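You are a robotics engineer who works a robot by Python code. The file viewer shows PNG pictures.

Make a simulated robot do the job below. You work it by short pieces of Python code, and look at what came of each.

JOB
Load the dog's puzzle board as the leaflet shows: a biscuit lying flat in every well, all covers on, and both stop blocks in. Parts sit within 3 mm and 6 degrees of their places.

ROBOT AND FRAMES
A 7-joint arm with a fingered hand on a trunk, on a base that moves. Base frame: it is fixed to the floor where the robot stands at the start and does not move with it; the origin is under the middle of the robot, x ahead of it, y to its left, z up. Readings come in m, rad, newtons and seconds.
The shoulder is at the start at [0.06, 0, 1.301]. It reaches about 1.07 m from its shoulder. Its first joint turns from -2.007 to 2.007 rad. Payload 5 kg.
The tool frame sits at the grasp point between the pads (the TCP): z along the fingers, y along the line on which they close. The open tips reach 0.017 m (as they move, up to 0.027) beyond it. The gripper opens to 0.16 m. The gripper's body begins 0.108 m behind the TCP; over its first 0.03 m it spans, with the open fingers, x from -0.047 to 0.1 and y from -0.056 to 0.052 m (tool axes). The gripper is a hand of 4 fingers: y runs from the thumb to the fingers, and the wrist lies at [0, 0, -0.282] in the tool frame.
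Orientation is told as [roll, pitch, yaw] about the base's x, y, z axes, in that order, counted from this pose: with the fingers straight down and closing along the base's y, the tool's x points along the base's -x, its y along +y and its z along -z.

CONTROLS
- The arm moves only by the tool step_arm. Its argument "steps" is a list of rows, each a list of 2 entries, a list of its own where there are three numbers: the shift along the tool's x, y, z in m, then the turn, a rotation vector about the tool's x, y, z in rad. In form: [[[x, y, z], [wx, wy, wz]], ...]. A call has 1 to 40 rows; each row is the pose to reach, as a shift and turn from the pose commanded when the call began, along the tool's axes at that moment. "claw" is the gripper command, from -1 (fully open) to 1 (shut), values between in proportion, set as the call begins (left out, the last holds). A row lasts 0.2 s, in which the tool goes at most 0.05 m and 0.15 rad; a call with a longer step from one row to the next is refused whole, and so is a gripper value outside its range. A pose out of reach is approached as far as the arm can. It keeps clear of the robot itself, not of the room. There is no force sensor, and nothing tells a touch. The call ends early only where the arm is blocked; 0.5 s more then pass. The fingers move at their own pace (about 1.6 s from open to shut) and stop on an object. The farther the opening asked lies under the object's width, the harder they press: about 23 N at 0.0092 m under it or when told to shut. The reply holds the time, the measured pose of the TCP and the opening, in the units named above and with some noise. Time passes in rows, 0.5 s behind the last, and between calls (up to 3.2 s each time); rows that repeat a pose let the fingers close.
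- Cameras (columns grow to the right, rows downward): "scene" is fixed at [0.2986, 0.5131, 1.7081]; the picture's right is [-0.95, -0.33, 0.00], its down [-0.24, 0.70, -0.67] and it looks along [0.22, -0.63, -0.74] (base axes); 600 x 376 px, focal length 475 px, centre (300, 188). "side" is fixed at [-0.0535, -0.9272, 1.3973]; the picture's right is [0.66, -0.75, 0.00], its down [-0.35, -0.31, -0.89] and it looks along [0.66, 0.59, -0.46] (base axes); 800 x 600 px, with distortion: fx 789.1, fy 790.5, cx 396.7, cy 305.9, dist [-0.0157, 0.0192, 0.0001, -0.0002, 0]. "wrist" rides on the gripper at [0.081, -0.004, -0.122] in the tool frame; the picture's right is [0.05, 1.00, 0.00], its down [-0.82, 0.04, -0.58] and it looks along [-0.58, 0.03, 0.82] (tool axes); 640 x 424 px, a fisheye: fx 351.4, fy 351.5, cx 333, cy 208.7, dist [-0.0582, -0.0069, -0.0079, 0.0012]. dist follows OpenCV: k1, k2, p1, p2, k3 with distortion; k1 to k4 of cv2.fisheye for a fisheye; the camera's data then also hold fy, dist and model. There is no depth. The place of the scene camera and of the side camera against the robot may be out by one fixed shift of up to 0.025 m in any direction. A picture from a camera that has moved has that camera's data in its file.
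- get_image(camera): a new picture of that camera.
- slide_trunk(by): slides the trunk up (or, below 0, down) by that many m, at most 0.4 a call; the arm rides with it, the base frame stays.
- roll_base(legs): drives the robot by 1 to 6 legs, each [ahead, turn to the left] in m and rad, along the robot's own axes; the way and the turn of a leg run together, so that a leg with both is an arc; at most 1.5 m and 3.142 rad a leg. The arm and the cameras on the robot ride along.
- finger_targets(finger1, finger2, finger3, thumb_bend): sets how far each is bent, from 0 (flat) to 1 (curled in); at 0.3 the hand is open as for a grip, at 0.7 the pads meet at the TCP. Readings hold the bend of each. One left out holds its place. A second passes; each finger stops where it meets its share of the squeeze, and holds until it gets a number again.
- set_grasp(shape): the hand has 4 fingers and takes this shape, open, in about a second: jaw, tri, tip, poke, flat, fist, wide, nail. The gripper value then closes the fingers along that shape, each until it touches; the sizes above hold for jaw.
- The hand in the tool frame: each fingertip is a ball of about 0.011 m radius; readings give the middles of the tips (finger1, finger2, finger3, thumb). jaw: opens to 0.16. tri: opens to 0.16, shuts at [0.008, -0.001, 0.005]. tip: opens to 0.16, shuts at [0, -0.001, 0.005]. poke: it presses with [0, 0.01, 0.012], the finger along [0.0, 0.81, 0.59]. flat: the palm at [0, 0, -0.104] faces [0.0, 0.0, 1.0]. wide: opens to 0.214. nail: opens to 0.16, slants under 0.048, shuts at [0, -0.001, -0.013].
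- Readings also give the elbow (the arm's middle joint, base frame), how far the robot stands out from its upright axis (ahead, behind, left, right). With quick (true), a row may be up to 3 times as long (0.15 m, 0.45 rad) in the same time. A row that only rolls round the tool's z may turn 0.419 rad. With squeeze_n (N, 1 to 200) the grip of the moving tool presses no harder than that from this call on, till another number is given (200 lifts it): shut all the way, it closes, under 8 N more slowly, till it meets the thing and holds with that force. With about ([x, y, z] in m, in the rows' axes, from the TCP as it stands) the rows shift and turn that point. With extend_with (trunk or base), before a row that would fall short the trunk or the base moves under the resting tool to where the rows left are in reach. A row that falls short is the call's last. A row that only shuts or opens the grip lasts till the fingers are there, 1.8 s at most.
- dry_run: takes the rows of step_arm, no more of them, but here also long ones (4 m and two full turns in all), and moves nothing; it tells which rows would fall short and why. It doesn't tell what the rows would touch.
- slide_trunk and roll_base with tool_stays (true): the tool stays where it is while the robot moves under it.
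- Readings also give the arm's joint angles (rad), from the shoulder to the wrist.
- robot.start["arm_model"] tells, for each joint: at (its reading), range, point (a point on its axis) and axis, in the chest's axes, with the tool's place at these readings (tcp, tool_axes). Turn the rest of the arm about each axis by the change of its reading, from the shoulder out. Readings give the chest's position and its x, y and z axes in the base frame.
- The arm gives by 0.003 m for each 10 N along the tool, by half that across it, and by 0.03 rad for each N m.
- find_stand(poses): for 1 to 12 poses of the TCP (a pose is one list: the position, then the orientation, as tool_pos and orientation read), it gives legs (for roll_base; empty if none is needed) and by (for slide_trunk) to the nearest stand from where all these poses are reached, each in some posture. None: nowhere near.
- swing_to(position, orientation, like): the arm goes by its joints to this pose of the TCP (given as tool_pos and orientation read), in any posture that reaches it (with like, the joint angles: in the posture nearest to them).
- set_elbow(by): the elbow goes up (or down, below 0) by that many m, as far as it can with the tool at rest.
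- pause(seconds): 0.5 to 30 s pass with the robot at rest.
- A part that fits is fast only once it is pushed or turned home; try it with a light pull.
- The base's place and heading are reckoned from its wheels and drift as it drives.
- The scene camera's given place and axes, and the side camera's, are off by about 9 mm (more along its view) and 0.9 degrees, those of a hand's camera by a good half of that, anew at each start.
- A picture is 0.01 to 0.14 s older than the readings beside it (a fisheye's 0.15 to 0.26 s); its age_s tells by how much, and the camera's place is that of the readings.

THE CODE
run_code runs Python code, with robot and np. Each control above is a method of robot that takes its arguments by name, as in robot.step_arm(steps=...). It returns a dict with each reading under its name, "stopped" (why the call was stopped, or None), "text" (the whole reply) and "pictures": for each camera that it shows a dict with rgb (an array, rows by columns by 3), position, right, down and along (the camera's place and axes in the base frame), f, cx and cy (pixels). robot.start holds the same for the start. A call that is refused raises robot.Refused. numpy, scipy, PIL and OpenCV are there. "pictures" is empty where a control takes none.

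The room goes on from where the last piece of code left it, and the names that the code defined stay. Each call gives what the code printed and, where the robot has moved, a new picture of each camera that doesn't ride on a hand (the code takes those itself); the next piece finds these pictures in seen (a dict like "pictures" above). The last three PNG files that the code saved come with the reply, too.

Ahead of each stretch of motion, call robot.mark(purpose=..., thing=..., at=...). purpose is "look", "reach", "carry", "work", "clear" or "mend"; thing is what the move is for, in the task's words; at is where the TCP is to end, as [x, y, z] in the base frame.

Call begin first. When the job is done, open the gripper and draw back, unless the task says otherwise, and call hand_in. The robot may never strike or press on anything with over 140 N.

Request:
begin()

```text
The code runs in /workdir/runs/start0.
clock: 0.0
tool_pos: [0.0139, -0.4701, 1.1746]
orientation: [0.0, 0.0, 0.001]
gripper_width: 0.1598
shape: jaw
bend: [0.3, 0.3, 0.3, 0.3]
fingertips: [[0.0305, 0.0896, 0.0071], [-0.0003, 0.0895, 0.0069], [-0.0297, 0.0901, 0.0066], [-0.0005, -0.0917, 0.0034]]
joint angles: [1.431, 0.265, -0.271, 1.972, -0.201, 1.07, 2.677]
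elbow: [0.0715, -0.1387, 1.6646]
trunk travel left (down, up): [-0.91, 0.08]
robot x, y, heading: [0.0024, -0.0016, -0.002]
stands out: [0.302, 0.302, 0.345, 0.577]
chest position: [0.0001, -0.0009, 1.3012]
chest axes: [[1.0, 0.0, 0.0], [0.0, 1.0, 0.0001], [0.0, -0.0001, 1.0]]
at 0 s; pictures: scene, side
```

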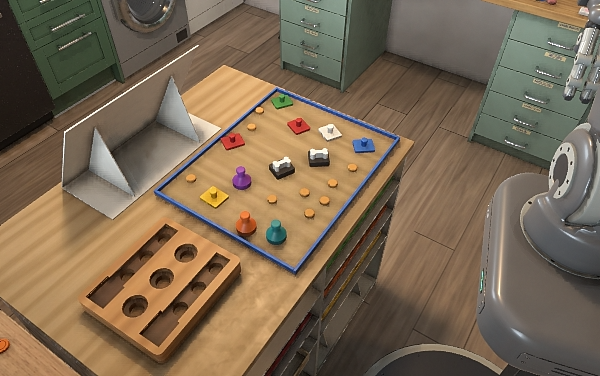

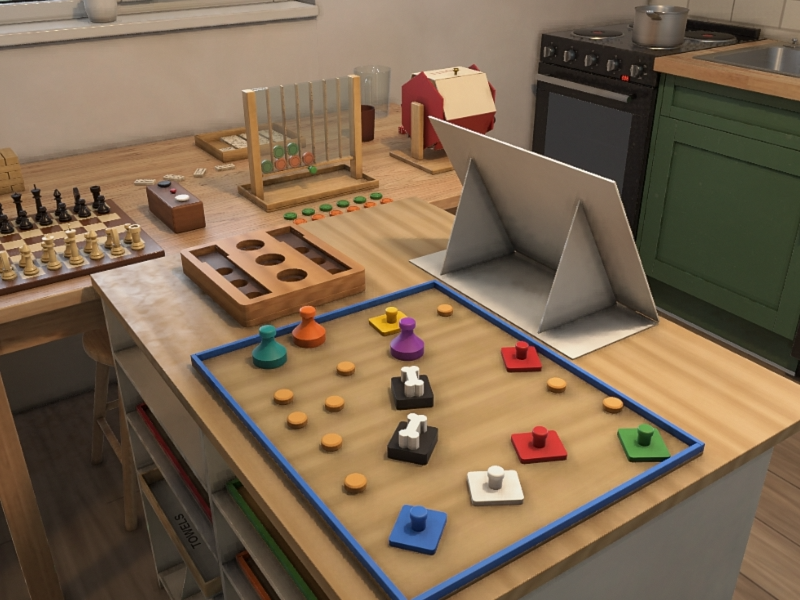

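```python
import cv2, json
from PIL import Image
print(robot.start.keys())
for k,v in robot.start.items():
    if k not in('pictures','text'): print(k, v)
for c,p in robot.start['pictures'].items():
    print(c,{k:v for k,v in p.items() if k!='rgb'})
w=robot.get_image(camera='wrist')
print({k:v for k,v in w['pictures']['wrist'].items() if k!='rgb'})
def save(name,rgb,s=1,box=None):
    im=rgb
    if box: im=im[box[1]:box[3],box[0]:box[2]]
    im=cv2.resize(np.ascontiguousarray(im),None,fx=s,fy=s,interpolation=cv2.INTER_CUBIC)
    Image.fromarray(im).save(name)
save('scene.png',robot.start['pictures']['scene']['rgb'],3,(0,20,450,376))
save('side.png',robot.start['pictures']['side']['rgb'],2,(150,90,800,600))
save('wrist.png',w['pictures']['wrist']['rgb'],2)
```

```text
dict_keys(['stopped', 'text', 'clock', 'tool_pos', 'orientation', 'gripper_width', 'shape', 'bend', 'fingertips', 'joint angles', 'elbow', 'trunk travel left (down, up)', 'robot x, y, heading', 'stands out', 'chest position', 'chest axes', 'pictures', 'arm_model'])
stopped None
clock 0.0
tool_pos [0.0139, -0.4701, 1.1746]
orientation [0.0, 0.0, 0.001]
gripper_width 0.1598
shape jaw
bend [0.3, 0.3, 0.3, 0.3]
fingertips [[0.0305, 0.0896, 0.0071], [-0.0003, 0.0895, 0.0069], [-0.0297, 0.0901, 0.0066], [-0.0005, -0.0917, 0.0034]]
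joint angles [1.431, 0.265, -0.271, 1.972, -0.201, 1.07, 2.677]
elbow [0.0715, -0.1387, 1.6646]
trunk travel left (down, up) [-0.91, 0.08]
robot x, y, heading [0.0024, -0.0016, -0.002]
stands out [0.302, 0.302, 0.345, 0.577]
chest position [0.0001, -0.0009, 1.3012]
chest axes [[1.0, 0.0, 0.0], [0.0, 1.0, 0.0001], [0.0, -0.0001, 1.0]]
arm_model {'at': [1.43169, 0.26494, -0.27035, 1.97309, -0.19984, 1.06971, 2.67751], 'range': [[-1.95477, 1.95477], [-0.31416, 2.70526], [-2.56563, 2.56563], [0.03491, 2.56563], [-2.86234, 2.86234], [-2.86234, 2.86234], [-3.00197, 3.00197]], 'point': [[0.06, 0.0001, -0.0999], [0.06, 0.0001, 0.0001], [0.0642, -0.03, 0.1121], [0.0687, -0.1381, 0.3635], [0.0505, -0.2605, 0.318], [0.0133, -0.469, 0.1549], [0.0133, -0.4691, 0.0849]], 'axis': [[0.0, -0.0001, -1.0], [0.9903, 0.1387, 0.0], [0.0363, -0.2593, 0.9651], [0.9901, -0.1216, -0.0699], [-0.1389, -0.7801, -0.61], [0.7742, -0.3879, -0.5002], [-0.0002, -0.0005, -1.0]], 'slides': [False, False, False, False, False, False, False], 'tcp': [0.0133, -0.4692, -0.1268], 'tool_axes': [[-1.0, 0.0, 0.0002], [0.0, 1.0, -0.0005], [-0.0002, -0.0005, -1.0]]}
scene {'position': array([0.2986, 0.5131, 1.7081]), 'right': array([-0.9452, -0.3265,  0.    ]), 'down': array([-0.2431,  0.7037, -0.6676]), 'along': array([ 0.2179, -0.631 , -0.7445]), 'f': 475.1, 'cx': 300.0, 'cy': 188.0, 'age_s': 0.061}
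wrist {'position': array([-0.0691, -0.4744,  1.2964]), 'right': array([-0.0511,  0.9987, -0.001 ]), 'down': array([0.816 , 0.0423, 0.5764]), 'along': array([ 0.5757,  0.0286, -0.8171]), 'f': 351.4, 'cx': 333.0, 'cy': 208.7, 'fy': 351.5, 'dist': array([-0.0582, -0.0069, -0.0079,  0.0012]), 'model': 'fisheye', 'age_s': 0.218}
side {'position': array([-0.0535, -0.9272,  1.3973]), 'right': array([ 0.6632, -0.7485,  0.    ]), 'down': array([-0.3474, -0.3078, -0.8857]), 'along': array([ 0.6629,  0.5874, -0.4642]), 'f': 789.1, 'cx': 396.7, 'cy': 305.9, 'fy': 790.5, 'dist': array([-0.0157,  0.0192,  0.0001, -0.0002,  0.    ]), 'model': 'radial', 'age_s': 0.102}
{'position': array([-0.0691, -0.4744,  1.2964]), 'right': array([-0.0511,  0.9987, -0.001 ]), 'down': array([0.816 , 0.0423, 0.5764]), 'along': array([ 0.5757,  0.0286, -0.8171]), 'f': 351.4, 'cx': 333.0, 'cy': 208.7, 'fy': 351.5, 'dist': array([-0.0582, -0.0069, -0.0079,  0.0012]), 'model': 'fisheye', 'age_s': 0.218}
at 0 s; pictures: scene.png, side.png, wrist.png
```

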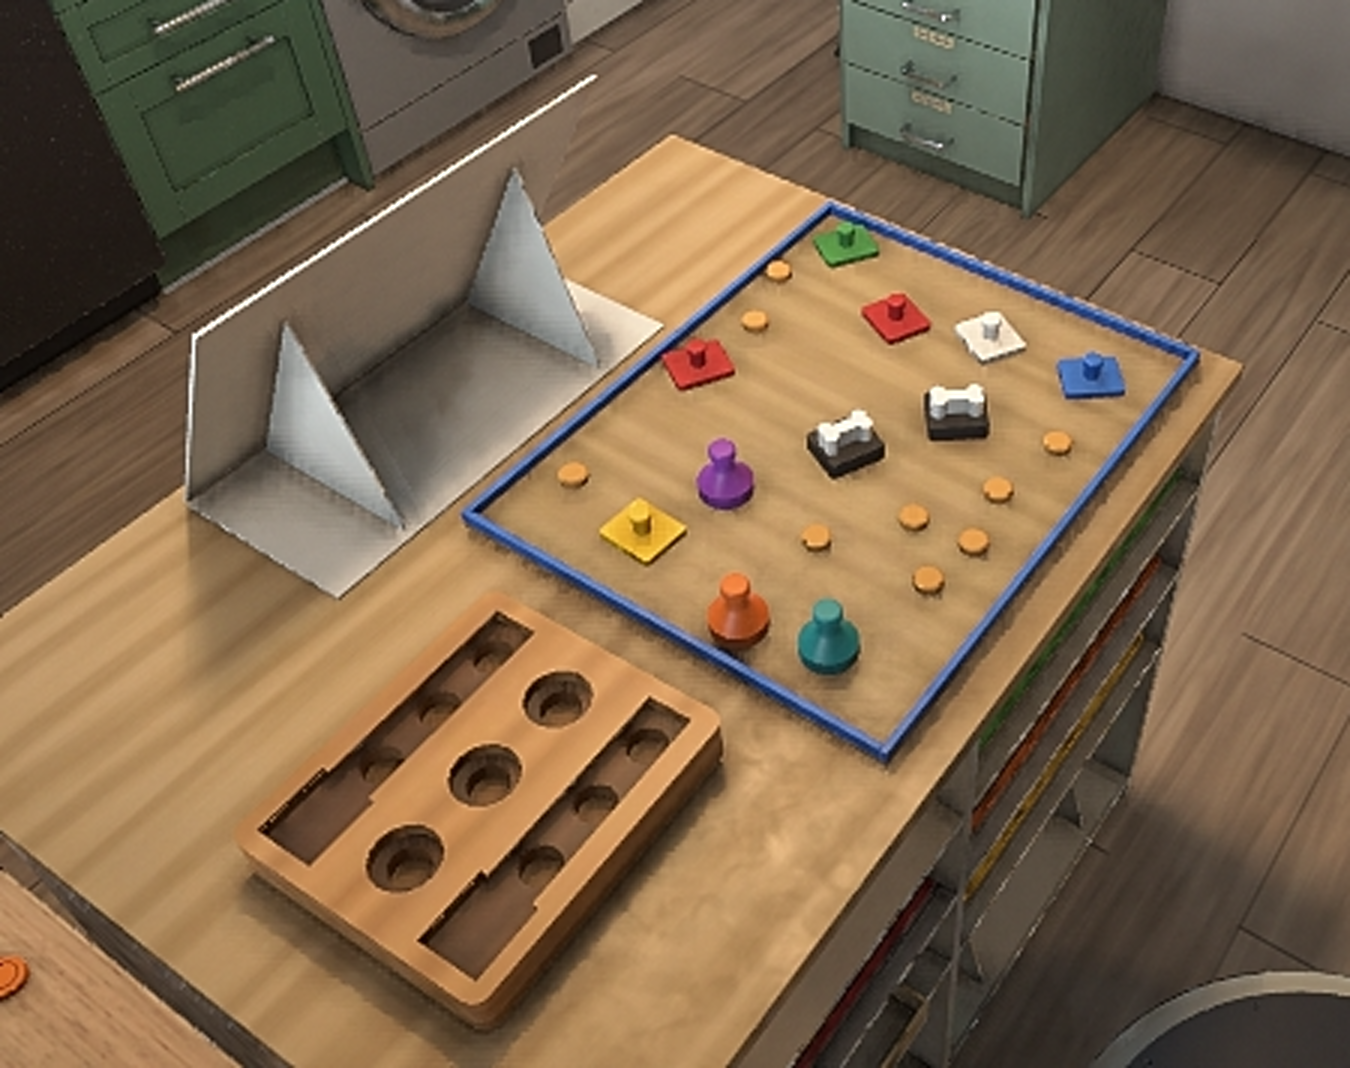

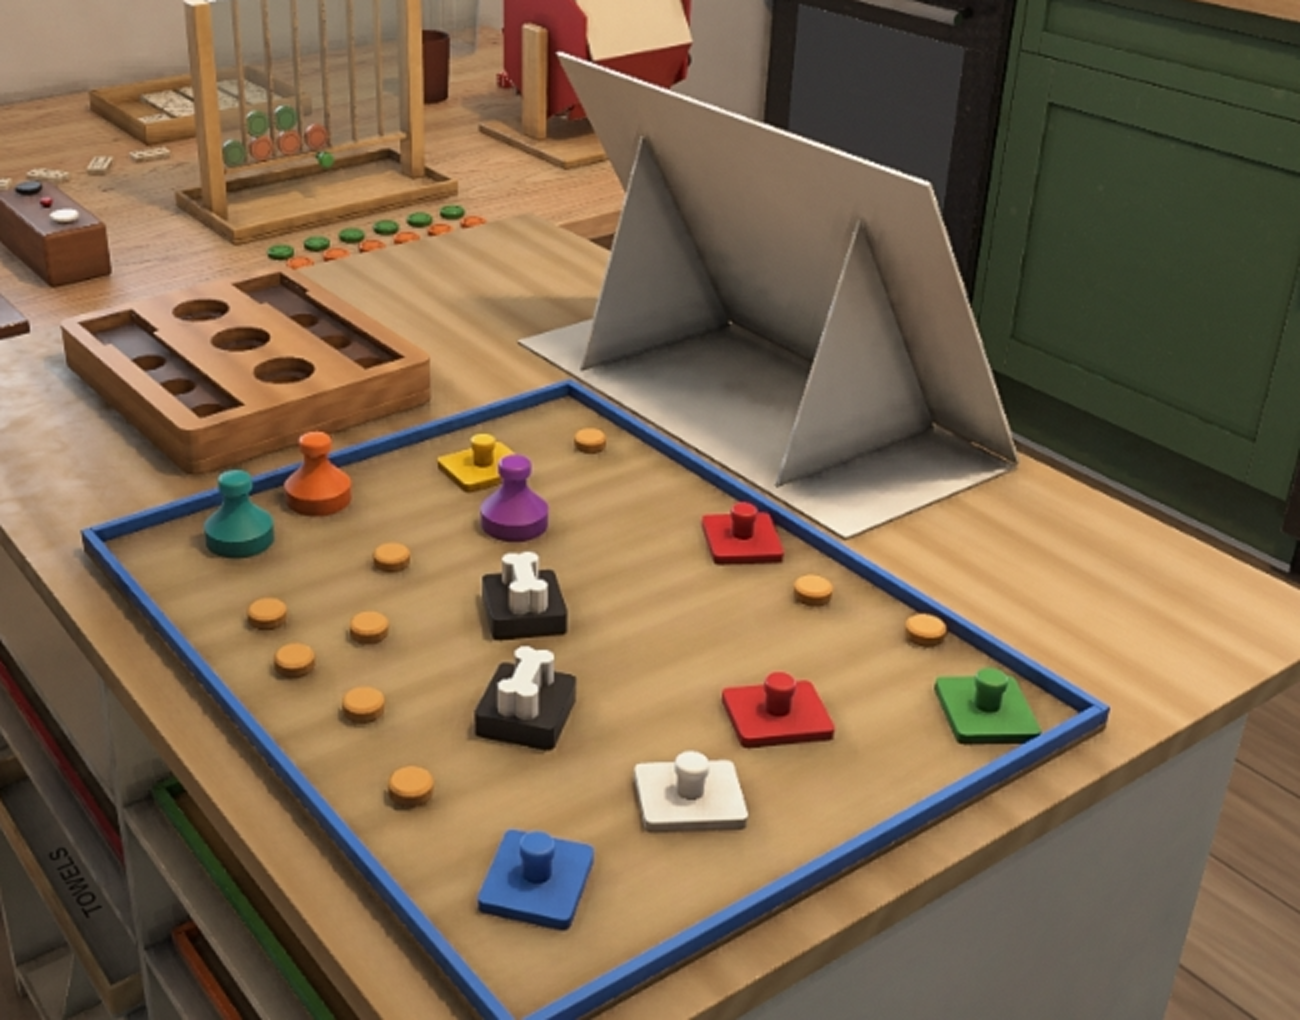

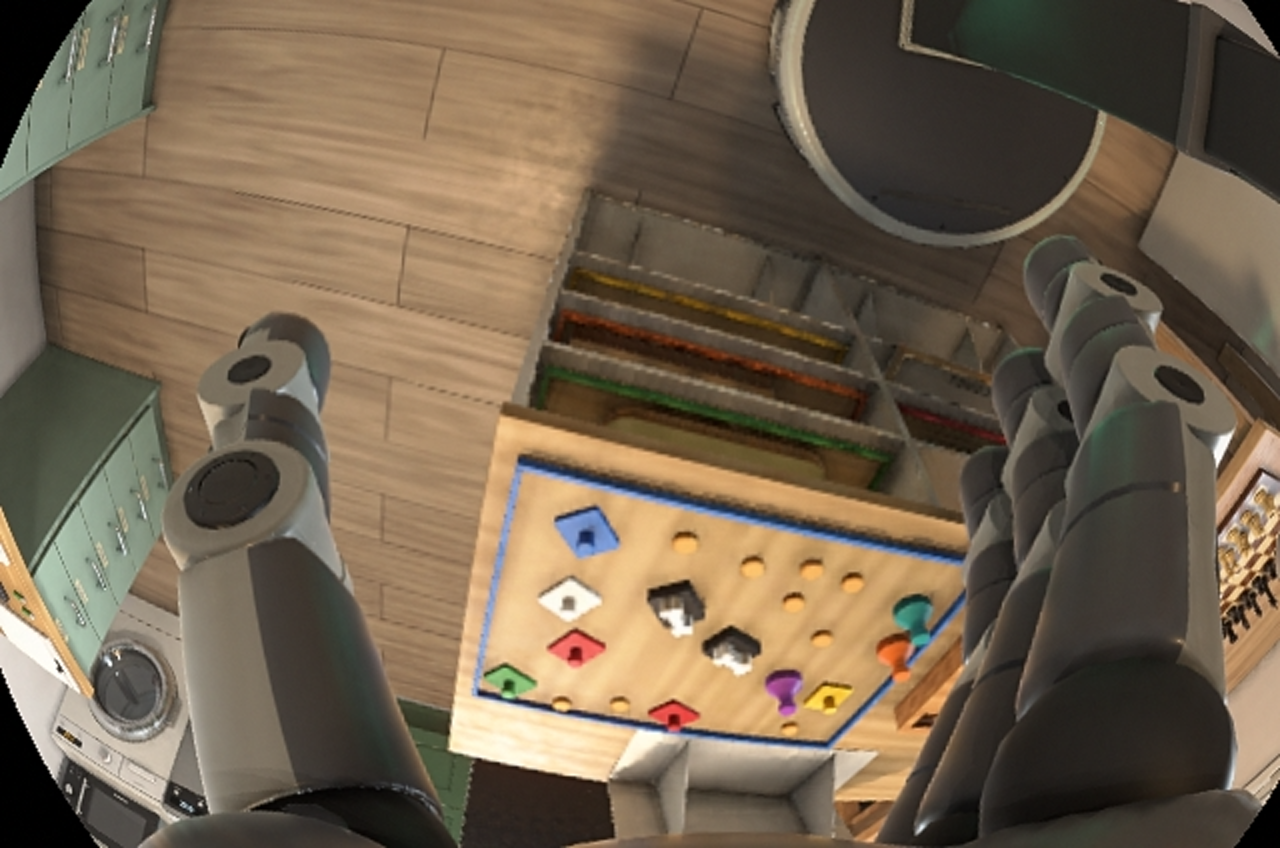

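```python
from scipy.spatial.transform import Rotation as Rot
from scipy.optimize import least_squares
def camR(p): return np.stack([p['right'],p['down'],p['along']]).astype(float)
def ray(p,uv):
    uv=np.array(uv,float).reshape(-1,1,2)
    K=np.array([[p['f'],0,p['cx']],[0,p.get('fy',p['f']),p['cy']],[0,0,1]])
    if p.get('model')=='fisheye': n=cv2.fisheye.undistortPoints(uv,K,np.array(p['dist'],float))
    elif 'dist' in p: n=cv2.undistortPoints(uv,K,np.array(p['dist'],float))
    else: n=cv2.undistortPoints(uv,K,None)
    n=n.reshape(-1,2); d=np.c_[n,np.ones(len(n))]@camR(p)
    d/=np.linalg.norm(d,axis=1)[:,None]
    return d
def proj(p,X):
    X=np.array(X,float).reshape(-1,3); c=(X-p['position'])@camR(p).T
    fy=p.get('fy',p['f'])
    if p.get('model')=='fisheye':
        r=np.hypot(c[:,0],c[:,1]); th=np.arctan2(r,c[:,2]); k=p['dist']
        td=th*(1+k[0]*th**2+k[1]*th**4+k[2]*th**6+k[3]*th**8); s=td/np.maximum(r,1e-12)
        x,y=c[:,0]*s,c[:,1]*s
    else:
        x,y=c[:,0]/c[:,2],c[:,1]/c[:,2]
        if 'dist' in p:
            k1,k2,p1,p2,k3=p['dist']; r2=x*x+y*y; s=1+k1*r2+k2*r2**2+k3*r2**3
            x,y=x*s+2*p1*x*y+p2*(r2+2*x*x), y*s+p1*(r2+2*y*y)+2*p2*x*y
    return np.c_[p['f']*x+p['cx'],fy*y+p['cy']]
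def onz(p,uv,z):
    d=ray(p,uv); t=(z-p['position'][2])/d[:,2]; return p['position']+d*t[:,None]
def tri(obs):
    A=np.zeros((3,3));b=np.zeros(3)
    for p,uv in obs:
        d=ray(p,uv)[0]; M=np.eye(3)-np.outer(d,d); A+=M; b+=M@p['position']
    X=np.linalg.solve(A,b)
    return X,[np.round(proj(p,X)[0]-uv,1) for p,uv in obs]
S0=robot.start['pictures']['scene']; D0=robot.start['pictures']['side']; W0=w['pictures']['wrist']
sc=lambda u,v:np.array([(u+.5)/3-.5,(v+.5)/3-.5+20]); sd=lambda u,v:np.array([(u+.5)/2-.5+150,(v+.5)/2-.5+90]); wr=lambda u,v:np.array([(u+.5)/2-.5,(v+.5)/2-.5])
pts={'b1':((573,473),(590,438),(790,728)),'b2':((754,320),(813,587),(620,704)),'b3':((778,270),(926,627),(561,703)),
'b4':((817,537),(391,554),(822,638)),'b5':((913,516),(369,624),(794,602)),'b6':((928,579),(267,610),(852,582)),'b7':((973,541),(294,657),(812,569)),'b8':((998,488),(363,701),(752,567)),'b9':((1057,442),(411,783),(685,542)),
'trayFL':((466,516),(570,383),(833,745)),'trayFR':((831,204),(1107,709),(474,694)),'trayNL':((886,752),(84,533),None),
'leafTL':((195,335),(559,53),None),'leafTR':((597,75),(931,183),None),'leafBR':(None,(1016,463),None),'standNL':((338,597),(520,342),(876,751)),'standNR':((662,326),(846,537),(636,733)),
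'teal':((828,608),(234,478),None),'orange':((735,582),(315,438),None),'purple':((723,447),(515,462),None),
'boardNR':((722,725),(192,436),None),'boardFL':((238,835),(281,272),None),'h1':((558,698),(284,370),None),'h2':((485,774),(240,339),None),'h3':((405,858),(200,310),None)}
for k,(a,b,c) in pts.items():
    if a and b:
        X,e=tri([(S0,sc(*a)),(D0,sd(*b))]); s=f'{k} {X.round(3)} {e}'
        if c:
            X,e=tri([(S0,sc(*a)),(D0,sd(*b)),(W0,wr(*c))]); s+=f'   3cam {X.round(3)} {e}'
        print(s)
```

```text
b1 [ 0.864 -0.217  0.781] [array([-1. , -1.4]), array([-2. ,  2.1])]   3cam [ 0.866 -0.226  0.777] [array([ 0.2, -2.8]), array([3.2, 5.9]), array([4.1, 0.6])]
b2 [ 0.797 -0.47   0.775] [array([-1.2, -1.9]), array([-3.2,  3.5])]   3cam [ 0.797 -0.481  0.773] [array([ 0.3, -3.7]), array([3.5, 7.6]), array([5.3, 0.3])]
b3 [ 0.806 -0.554  0.774] [array([-1.2, -2.1]), array([-3.7,  4.1])]   3cam [ 0.806 -0.565  0.773] [array([ 0.4, -3.9]), array([3.6, 8.3]), array([5.5, 0.4])]
b4 [ 0.63  -0.218  0.78 ] [array([-0.8, -1. ]), array([-1.8,  1.5])]   3cam [ 0.631 -0.228  0.775] [array([ 0.3, -2.7]), array([4.1, 6.7]), array([5.2, 0.7])]
b5 [ 0.559 -0.268  0.778] [array([-0.6, -0.6]), array([-1.4,  1.1])]   3cam [ 0.559 -0.279  0.774] [array([ 0.6, -2.4]), array([4.6, 6.9]), array([5.6, 0.9])]
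b6 [ 0.523 -0.204  0.779] [array([-0.4, -0.5]), array([-1. ,  0.8])]   3cam [ 0.524 -0.215  0.774] [array([ 0.6, -2.3]), array([4.9, 6.9]), array([5.6, 1.1])]
b7 [ 0.5   -0.257  0.778] [array([-0.4, -0.4]), array([-1. ,  0.7])]   3cam [ 0.501 -0.268  0.773] [array([ 0.7, -2.4]), array([5.1, 6.8]), array([5.8, 0.8])]
b8 [ 0.498 -0.325  0.777] [array([-0.4, -0.5]), array([-1.2,  0.9])]   3cam [ 0.498 -0.337  0.773] [array([ 0.8, -2.6]), array([5.5, 7.3]), array([6.4, 0.8])]
b9 [ 0.464 -0.4    0.774] [array([-0.5, -0.5]), array([-1.3,  1.1])]   3cam [ 0.463 -0.413  0.771] [array([ 1. , -2.8]), array([5.8, 8.1]), array([7. , 0.9])]
trayFL [ 0.929 -0.141  0.783] [array([-1.4, -2.1]), array([-2.5,  2.7])]   3cam [ 0.931 -0.146  0.779] [array([-0.6, -2.6]), array([0.5, 5.3]), array([2.3, 0.6])]
trayFR [ 0.798 -0.683  0.773] [array([-1.4, -2.7]), array([-5.4,  5.8])]   3cam [ 0.796 -0.693  0.774] [array([ 0. , -4.7]), array([2. , 8.9]), array([ 5.1, -0.2])]
trayNL [ 0.498 -0.03   0.784] [array([0.1, 0. ]), array([0., 0.])]
leafTL [ 1.023 -0.046  1.042] [array([-1.4, -2.4]), array([-1.8,  2.7])]
leafTR [ 0.921 -0.459  1.037] [array([-1.5, -3.9]), array([-4.5,  6.4])]
standNL [ 0.988 -0.033  0.771] [array([-1. , -1.5]), array([-1.6,  1.8])]   3cam [ 0.993 -0.042  0.765] [array([ 0.2, -3.1]), array([3.6, 5.3]), array([4.1, 0.3])]
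standNR [ 0.888 -0.445  0.764] [array([-1.3, -2.2]), array([-3.3,  3.7])]   3cam [ 0.889 -0.456  0.765] [array([-0. , -4.8]), array([3.7, 5.5]), array([ 5.4, -1.4])]
teal [ 0.576 -0.113  0.829] [array([-0.4, -0.4]), array([-0.8,  0.6])]
orange [ 0.655 -0.113  0.83 ] [array([-0.6, -0.8]), array([-1.2,  1.1])]
purple [ 0.728 -0.251  0.827] [array([-1. , -1.5]), array([-2.3,  2.2])]
boardNR [ 0.621 -0.002  0.805] [array([-1.1, -1.2]), array([-1.9,  1.5])]
boardFL [0.898 0.198 0.812] [array([-0., -0.]), array([-0.1,  0.1])]
h1 [0.743 0.022 0.814] [array([-0.6, -0.8]), array([-1.1,  0.9])]
h2 [0.76  0.099 0.815] [array([-0.4, -0.5]), array([-0.7,  0.6])]
h3 [0.777 0.176 0.815] [array([-0.4, -0.4]), array([-0.5,  0.5])]
at 0 s; pictures: none, as the robot has not moved
```

```python
print('scene edge',onz(S0,[sc(1243,366),sc(1000,700),sc(728,1066),sc(675,136),sc(0,612),sc(0,833),sc(280,1066)],0.77).round(3))
print('side edge',onz(D0,[sd(0,545),sd(390,1018),sd(700,1018),sd(1298,668),sd(527,213),sd(1016,463),sd(730,322)],0.77).round(3))
print('side edge2',onz(D0,[(92,277)],0.77).round(3))
print('wrist edge',onz(W0,[wr(500,415),wr(960,530),wr(449,748)],0.77).round(3))
print('wrist floor',onz(W0,[wr(588,188),wr(820,258),wr(1000,322)],0.0).round(3))
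print('wrist base',onz(W0,[wr(775,70),wr(850,205),wr(950,245),wr(1060,205),wr(1105,120)],0.25).round(3))
print('leaf bottom',onz(S0,[sc(188,500)],0.77).round(3))
save('scene.png',S0['rgb'],2)
save('side.png',D0['rgb'],3,(170,210,380,340))
save('scene2.png',S0['rgb'],6,(70,210,250,370))
```

```text
scene edge [[ 0.319 -0.561  0.77 ]
 [ 0.432 -0.113  0.77 ]
 [ 0.519  0.22   0.77 ]
 [ 1.005 -0.736  0.77 ]
 [ 1.24   0.074  0.77 ]
 [ 1.092  0.239  0.77 ]
 [ 0.796  0.316  0.77 ]]
side edge [[ 0.458  0.024  0.77 ]
 [ 0.334 -0.514  0.77 ]
 [ 0.438 -0.63   0.77 ]
 [ 0.945 -0.76   0.77 ]
 [ 1.279  0.202  0.77 ]
 [ 1.088 -0.493  0.77 ]
 [ 1.173 -0.153  0.77 ]]
side edge2 [[0.555 0.363 0.77 ]]
wrist edge [[ 0.307 -0.612  0.77 ]
 [ 0.44  -0.115  0.77 ]
 [ 1.008 -0.791  0.77 ]]
wrist floor [[ 0.316 -0.606  0.   ]
 [ 0.435 -0.14   0.   ]
 [ 0.54   0.311  0.   ]]
wrist base [[ 0.035 -0.31   0.25 ]
 [ 0.241 -0.168  0.25 ]
 [ 0.288  0.02   0.25 ]
 [ 0.179  0.224  0.25 ]
 [-0.001  0.288  0.25 ]]
leaf bottom [[ 1.173 -0.081  0.77 ]]
at 0 s; pictures: scene.png, side.png, scene2.png
```

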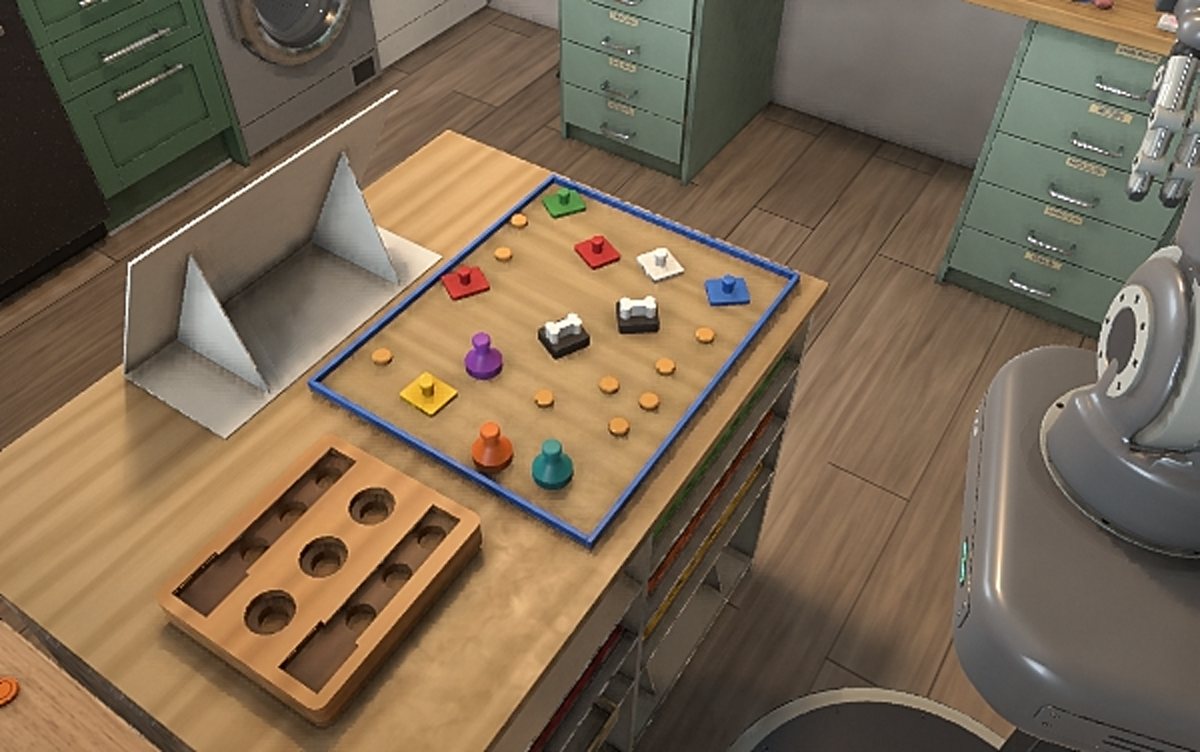

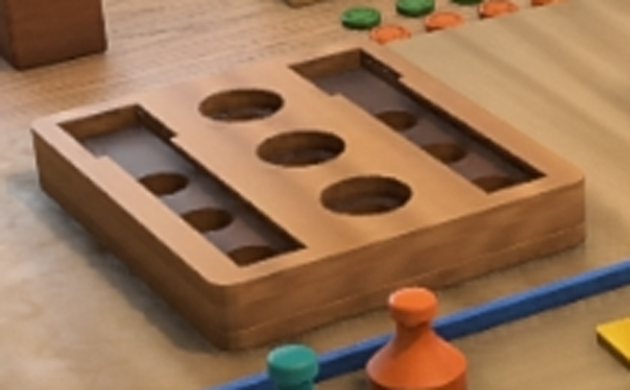

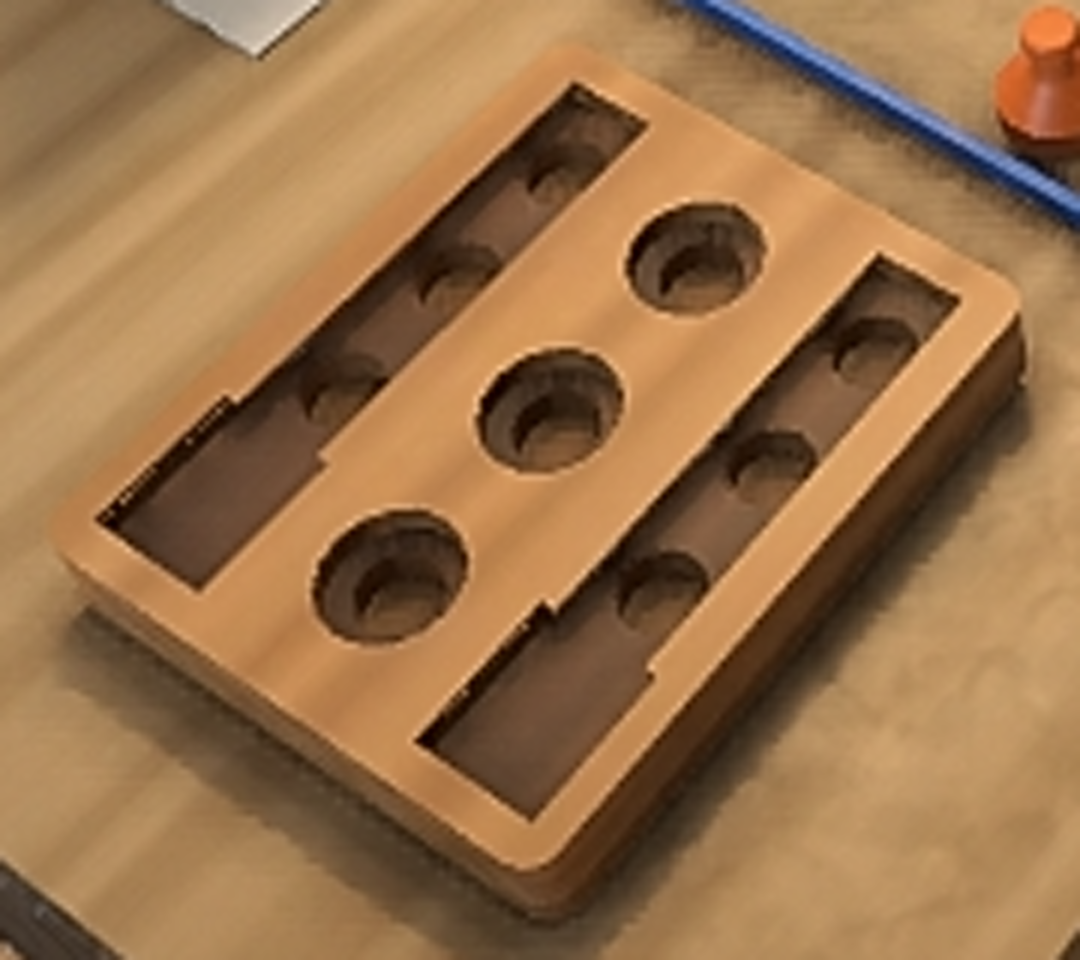

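```python
TH=np.radians(-14); nv=np.array([np.cos(TH),np.sin(TH),0]); tv=np.array([-np.sin(TH),np.cos(TH),0]); zv=np.array([0,0,1.])
NT=lambda n,t,z: n*nv+t*tv+z*zv
toNT=lambda X: np.array([np.dot(X,nv),np.dot(X,tv),X[2]])
R0=np.diag([-1.,1,-1])
def rpy2R(o): return Rot.from_euler('xyz',o).as_matrix()@R0
def R2rpy(R): return Rot.from_matrix(R@R0.T).as_euler('xyz')
def Rv(v): return Rot.from_rotvec(np.array(v,float)).as_matrix()
def ori(yaw_deg,lean_deg=0):
    # lean>0: fingers point toward the tool's +x (camera side)
    return Rv([0,0,np.radians(yaw_deg)])@R0@Rv([0,np.radians(lean_deg),0])
more={'green':((846,230),(991,677),(507,688)),'red1':((896,302),(779,680),(575,655)),'white':((991,320),(691,760),(568,605)),'blue':((1093,360),(537,840),(586,545)),'red2':((697,347),(744,510),(673,724)),'yellow':((640,509),(483,440),(829,704)),
'blk1':((846,425),(522,570),(733,662)),'blk2':((957,395),(527,670),(677,620))}
for k,(a,b,c) in more.items():
    X,e=tri([(S0,sc(*a)),(D0,sd(*b)),(W0,wr(*c))]); print(k,X.round(3),toNT(X).round(3))
for k,(a,b,c) in pts.items():
    if a and b:
        X,e=tri([(S0,sc(*a)),(D0,sd(*b))]); print(k,toNT(X).round(3))
s2=lambda u,v:np.array([(u+.5)/6-.5+70,(v+.5)/6-.5+210])
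for k,uv in dict(f1=(575,82),f2=(650,123),f3=(200,592),f4=(95,520),f5=(230,395),n1=(880,253),n2=(962,300),n3=(533,822),n4=(415,742),n5=(545,602),n6=(655,675),h1=(697,259),h2=(551,410),h3=(391,577)).items():
    print(k,toNT(onz(S0,[s2(*uv)],0.814)[0]).round(3))
P=lambda X,R:list(map(float,X))+list(map(float,R2rpy(R)))
for lean in (0,10):
    poses=[P(NT(0.91,-0.42,0.79),ori(150,lean)),P(NT(0.92,-0.35,0.775),ori(150,lean)),P(NT(0.79,0.39,0.83),ori(166,lean))]
    r=robot.find_stand(poses=poses); print(lean,r['text'])
r=robot.find_stand(poses=[P(NT(1.09,-0.01,1.09),ori(166,30))]); print(r['text'])
```

```text
green [ 0.755 -0.634  0.789] [ 0.886 -0.433  0.789]
red1 [ 0.664 -0.536  0.789] [ 0.774 -0.36   0.789]
white [ 0.565 -0.54   0.788] [ 0.679 -0.387  0.788]
blue [ 0.456 -0.515  0.79 ] [ 0.567 -0.39   0.79 ]
red2 [ 0.823 -0.405  0.793] [ 0.896 -0.194  0.793]
yellow [ 0.776 -0.189  0.795] [0.799 0.005 0.795]
blk1 [ 0.645 -0.342  0.801] [ 0.709 -0.176  0.801]
blk2 [ 0.563 -0.416  0.799] [ 0.647 -0.268  0.799]
b1 [ 0.89  -0.002  0.781]
b2 [ 0.887 -0.263  0.775]
b3 [ 0.916 -0.342  0.774]
b4 [ 0.664 -0.059  0.78 ]
b5 [ 0.607 -0.125  0.778]
b6 [ 0.557 -0.071  0.779]
b7 [ 0.548 -0.129  0.778]
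b8 [ 0.562 -0.195  0.777]
b9 [ 0.547 -0.276  0.774]
trayFL [0.935 0.088 0.783]
trayFR [ 0.939 -0.47   0.773]
trayNL [0.49  0.092 0.784]
leafTL [1.003 0.202 1.042]
leafTR [ 1.004 -0.223  1.037]
standNL [0.967 0.207 0.771]
standNR [ 0.969 -0.216  0.764]
teal [0.586 0.03  0.829]
orange [0.663 0.049 0.83 ]
purple [ 0.767 -0.067  0.827]
boardNR [0.603 0.148 0.805]
boardFL [0.823 0.409 0.812]
h1 [0.716 0.201 0.814]
h2 [0.713 0.28  0.815]
h3 [0.712 0.359 0.815]
f1 [0.809 0.166 0.814]
f2 [0.77  0.165 0.814]
f3 [0.762 0.398 0.814]
f4 [0.814 0.4   0.814]
f5 [0.813 0.339 0.814]
n1 [0.656 0.163 0.814]
n2 [0.617 0.163 0.814]
n3 [0.608 0.396 0.814]
n4 [0.66  0.397 0.814]
n5 [0.66  0.337 0.814]
n6 [0.61  0.336 0.814]
h1 [0.712 0.203 0.814]
h2 [0.711 0.28  0.814]
h3 [0.711 0.359 0.814]
0 legs: None
by: None
10 legs: None
by: None
legs: None
by: None
at 0 s; pictures: scene, side
```

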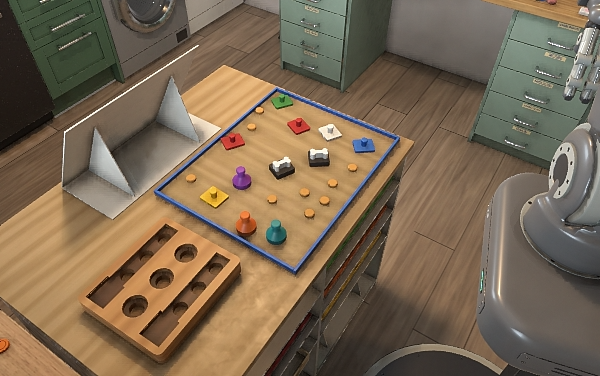

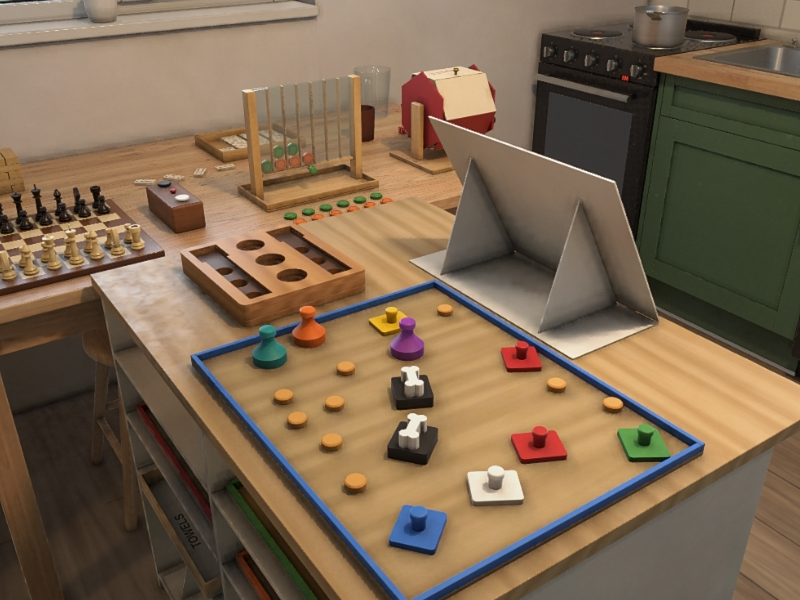

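```python
AM=robot.start['arm_model']; q0=np.array(AM['at']); QR=np.array(AM['range']); AP=np.array(AM['point']); AA=np.array(AM['axis']); AA/=np.linalg.norm(AA,axis=1)[:,None]
Rt0=Rot.from_matrix(np.array(AM['tool_axes']).T).as_matrix()
def fk(q,full=False):
    R=np.eye(3); p=np.zeros(3); Ps=[]; As=[]
    for i in range(7):
        Ps.append(R@AP[i]+p); As.append(R@AA[i])
        Ri=Rv(AA[i]*(q[i]-q0[i])); p=p+R@(AP[i]-Ri@AP[i]); R=R@Ri
    if full: return R@np.array(AM['tcp'])+p,R@Rt0,np.array(Ps),np.array(As)
    return R@np.array(AM['tcp'])+p,R@Rt0
for q4 in (0.035,0.1,0.2,0.3,0.5,0.7,0.9):
    q=np.zeros(7); q[3]=q4; X,R,Ps,As=fk(q,True); print(q4,np.linalg.norm(Ps[5]-Ps[1]).round(4))
X,R,Ps,As=fk(np.zeros(7),True); print(Ps.round(3),As.round(2),X.round(3),R.round(2))
def ik(X,R,stand,qi):
    # stand=(x,y,heading,chest z)
    Rb=Rv([0,0,stand[2]]); Xc=Rb.T@(X-np.array([stand[0],stand[1],stand[3]])); Rc=Rb.T@R
    def f(q):
        x,r=fk(q); return np.r_[(x-Xc)*100,Rot.from_matrix(r@Rc.T).as_rotvec()*30,0.02*(q[2]),0.005*(q-qi)]
    s=least_squares(f,np.clip(qi,QR[:,0]+1e-3,QR[:,1]-1e-3),bounds=(QR[:,0],QR[:,1]))
    return s.x,np.linalg.norm(s.fun[:3])/100
for hd,dist in((-35,0.128),(-45,0.14),(-55,0.159)):
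    b=dist*np.array([np.cos(np.radians(hd)),np.sin(np.radians(hd)),0]); sh=b+0.06*b/dist
    print('stand',hd,toNT(b).round(3),'shoulder',toNT(sh).round(3))
    for nm,X,R,zc in [('look',NT(1.08,-0.03,1.09),ori(166,30),1.3),('green',NT(0.886,-0.43,0.79),ori(150,10),1.1),('b3',NT(0.916,-0.35,0.775),ori(150,10),1.1),('entry',NT(0.79,0.37,0.83),ori(166,10),1.1),('entry0',NT(0.79,0.37,0.83),ori(166,0),1.1),('near',NT(0.55,-0.13,0.775),ori(166,10),1.1)]:
        q,e=ik(X,R,(b[0],b[1],np.radians(hd),zc),np.array([0,1.,0,1.2,0,1,1.]))
        print('  ',nm,q.round(2),round(e,4),np.linalg.norm(X-0.282*R[:,2]-sh-zc*zv).round(3))
```

```text
0.035 0.7812
0.1 0.7829
0.2 0.784
0.3 0.783
0.5 0.7753
0.7 0.7598
0.9 0.7367
[[ 0.06   0.    -0.1  ]
 [ 0.06   0.     0.   ]
 [ 0.06   0.     0.116]
 [ 0.1    0.     0.387]
 [ 0.06   0.     0.513]
 [ 0.06   0.     0.78 ]
 [ 0.06   0.     0.85 ]] [[ 0.   -0.   -1.  ]
 [-0.    1.   -0.  ]
 [ 0.    0.    1.  ]
 [-0.    1.   -0.  ]
 [ 0.    0.    1.  ]
 [ 0.    0.87  0.5 ]
 [-0.    0.    1.  ]] [0.06  0.    1.062] [[ 0. -1. -0.]
 [ 1.  0.  0.]
 [-0. -0.  1.]]
stand -35 [ 0.119 -0.046  0.   ] shoulder [ 0.176 -0.067  0.   ]
   look [-0.42  1.2  -0.02  0.64 -0.25  0.9   1.39] 0.0 0.765
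   green [ 0.11  1.22 -0.02  0.79 -0.24  1.13  1.03] 0.0 0.75
   b3 [-0.    1.22 -0.02  0.83 -0.25  1.08  1.17] 0.0 0.745
   entry [-1.04  1.03 -0.02  1.05 -0.4   1.08  2.  ] 0.0 0.715
   entry0 [-0.99  1.17 -0.02  0.75 -0.39  1.44  1.77] 0.0 0.754
   near [-0.13  0.47  0.05  2.46  0.22  0.05  1.13] 0.0 0.335
stand -45 [ 0.12  -0.072  0.   ] shoulder [ 0.171 -0.103  0.   ]
   look [-0.64  1.25 -0.02  0.55 -0.3   0.96  1.44] 0.0 0.772
   green [-0.11  1.17 -0.02  0.89 -0.24  1.07  1.1 ] 0.0 0.738
   b3 [-0.23  1.18 -0.02  0.9  -0.25  1.04  1.23] 0.0 0.737
   entry [-1.24  1.12 -0.02  0.87 -0.44  1.19  1.99] 0.0 0.74
   entry0 [-1.2   1.34 -0.02  0.44 -0.47  1.64  1.73] 0.0 0.779
   near [-0.45  0.46  0.01  2.46  0.22  0.05  1.24] 0.0 0.334
stand -55 [ 0.12  -0.104  0.   ] shoulder [ 0.165 -0.144  0.   ]
   look [-0.86  1.37 -0.02  0.31 -0.37  1.1   1.45] 0.0 0.783
   green [-0.34  1.13 -0.01  0.97 -0.24  1.02  1.17] 0.0 0.728
   b3 [-0.45  1.16 -0.02  0.94 -0.25  1.01  1.31] 0.0 0.731
   entry [-1.45  1.28 -0.02  0.56 -0.5   1.39  1.94] 0.0 0.772
   entry0 [-1.35  1.47  0.57  0.2  -1.11  1.76  1.77] 0.0132 0.809
   near [-0.8   0.47 -0.04  2.45  0.21  0.06  1.38] 0.0 0.339
at 0 s; pictures: none, as the robot has not moved
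```

```python
def rd(r):
    for k in ('stopped','clock','tool_pos','orientation','gripper_width','bend','fingertips','joint angles','robot x, y, heading','chest position','stands out'):
        if k in r: print(' ',k,r[k])
rs=[robot.get_image(camera='wrist') for i in range(6)]
print(rs[0].keys()); print(rs[0]['text'])
print(np.array([r['pictures']['wrist']['position'] for r in rs]).std(0),np.array([r['pictures']['wrist']['along'] for r in rs]).std(0))
def avgpic(cam,n=4):
    rs=[robot.get_image(camera=cam) for i in range(n)]; ps=[r['pictures'][cam] for r in rs]
    p=dict(ps[-1]); p['rgb']=np.clip(np.mean([q['rgb'].astype(float) for q in ps],0)+.5,0,255).astype(np.uint8)
    p['position']=np.mean([q['position'] for q in ps],0)
    Rm=Rot.from_matrix(np.array([camR(q) for q in ps])).mean().as_matrix(); p['right'],p['down'],p['along']=Rm
    if 'tool_pos' in rs[0]:
        p['X']=np.mean([r['tool_pos'] for r in rs],0); p['R']=Rot.from_matrix(np.array([rpy2R(r['orientation']) for r in rs])).mean().as_matrix()
        for k in ('fingertips','joint angles','gripper_width','chest position'):
            if k in rs[0]: p[k]=np.mean([r[k] for r in rs],0)
    return p
S0=avgpic('scene',6); D0=avgpic('side',6); W0=avgpic('wrist',6)
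robot.mark(purpose='look',thing='leaflet',at=[-0.15,-0.46,1.17])
r=robot.roll_base(legs=[[0,-0.61],[0.128,0]]); rd(r)
```

```text
dict_keys(['stopped', 'text', 'taken', 'pictures'])
taken
[0. 0. 0.] [0.00000000e+00 3.46944695e-18 0.00000000e+00]
  stopped None
  clock 3.0
  tool_pos [-0.1548, -0.4654, 1.1735]
  orientation [0.002, 0.0, -0.611]
  gripper_width 0.1598
  bend [0.3, 0.3, 0.3, 0.3]
  fingertips [[0.0305, 0.0896, 0.0071], [-0.0003, 0.0895, 0.0069], [-0.0297, 0.0901, 0.0066], [-0.0005, -0.0917, 0.0034]]
  joint angles [1.431, 0.265, -0.272, 1.974, -0.201, 1.068, 2.677]
  robot x, y, heading [0.1072, -0.0711, -0.61]
  chest position [0.1029, -0.0719, 1.3017]
  stands out [0.302, 0.302, 0.345, 0.577]
at 3 s; pictures: scene, side
```

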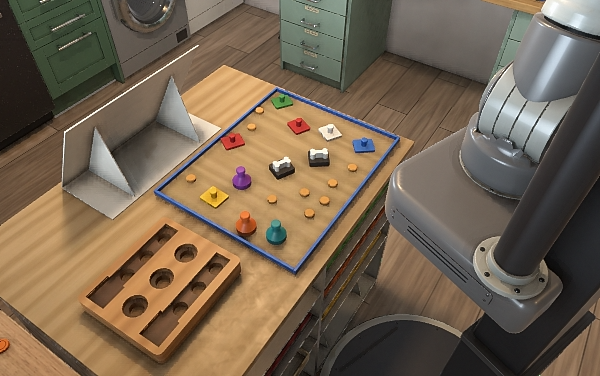

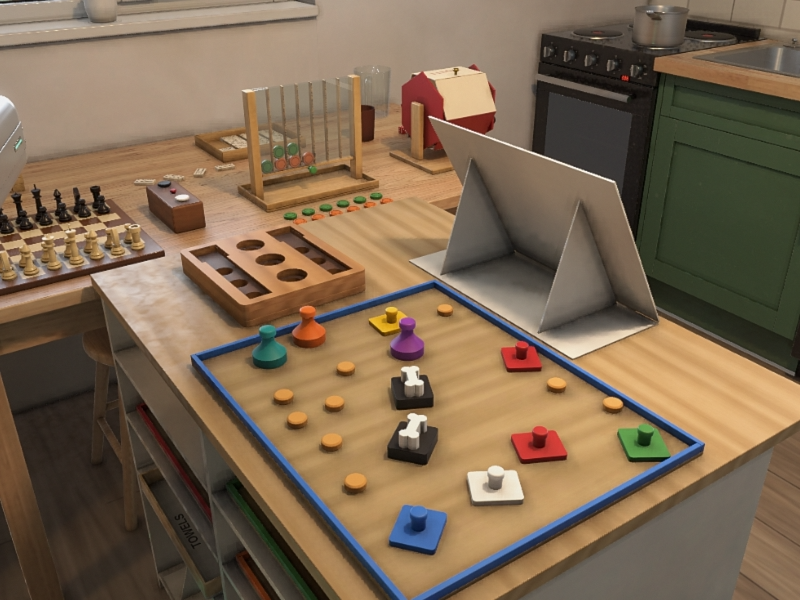

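```python
STAND=[0.1045,-0.0728,-0.61,1.3012]
qn=np.array(r['joint angles'])
Xo,Ro=NT(0.78,-0.06,1.12),ori(166,20)
q,e=ik(Xo,Ro,STAND,np.array([-0.3,0.6,0,1.5,0,1,1.2])); print(q.round(2),e)
def fkw(q,st=None):
    st=st or STAND; Rb=Rv([0,0,st[2]]); X,R=fk(q); return Rb@X+np.array([st[0],st[1],st[3]]),Rb@R
for s in np.linspace(0,1,7): print(toNT(fkw(qn+(q-qn)*s)[0]).round(3))
robot.mark(purpose='look',thing='leaflet',at=list(map(float,Xo)))
r=robot.swing_to(position=list(map(float,Xo)),orientation=list(map(float,R2rpy(Ro))),like=list(map(float,q))); rd(r)
print(Xo,R2rpy(Ro))
W1=avgpic('wrist',4); save('wrist.png',W1['rgb'],2)
print({k:v for k,v in W1.items() if k!='rgb'})
```

```text
[-0.39  0.44 -0.02  1.91 -0.12  0.51  1.45] 7.643719130317526e-09
[-0.037 -0.488  1.174]
[ 0.111 -0.557  1.163]
[ 0.282 -0.572  1.153]
[ 0.457 -0.527  1.143]
[ 0.612 -0.419  1.135]
[ 0.726 -0.258  1.127]
[ 0.78 -0.06  1.12]
  stopped None
  clock 9.2
  tool_pos [0.7423, -0.2461, 1.1207]
  orientation [-0.002, 0.347, 2.894]
  gripper_width 0.1598
  bend [0.3, 0.3, 0.3, 0.3]
  fingertips [[0.0302, 0.0904, 0.0064], [-0.0003, 0.0901, 0.0055], [-0.0294, 0.0901, 0.0062], [-0.0005, -0.0917, 0.0034]]
  joint angles [-0.389, 0.445, -0.01, 1.908, -0.129, 0.51, 1.459]
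  robot x, y, heading [0.1072, -0.0711, -0.61]
  chest position [0.1044, -0.0725, 1.301]
  stands out [0.7, 0.302, 0.345, 0.345]
[ 0.74231535 -0.24691682  1.12      ] [0.         0.34906585 2.89724656]
{'position': array([ 0.7743, -0.2505,  1.2628]), 'right': array([-0.19708296, -0.98024557,  0.01664102]), 'down': array([-0.94467407,  0.19441604,  0.26418423]), 'along': array([-0.26220071,  0.03634587, -0.96432866]), 'f': 351.4, 'cx': 333.0, 'cy': 208.7, 'fy': 351.5, 'dist': array([-0.0582, -0.0069, -0.0079,  0.0012]), 'model': 'fisheye', 'age_s': 0.228}
at 9 s; pictures: scene, side, wrist.png
```

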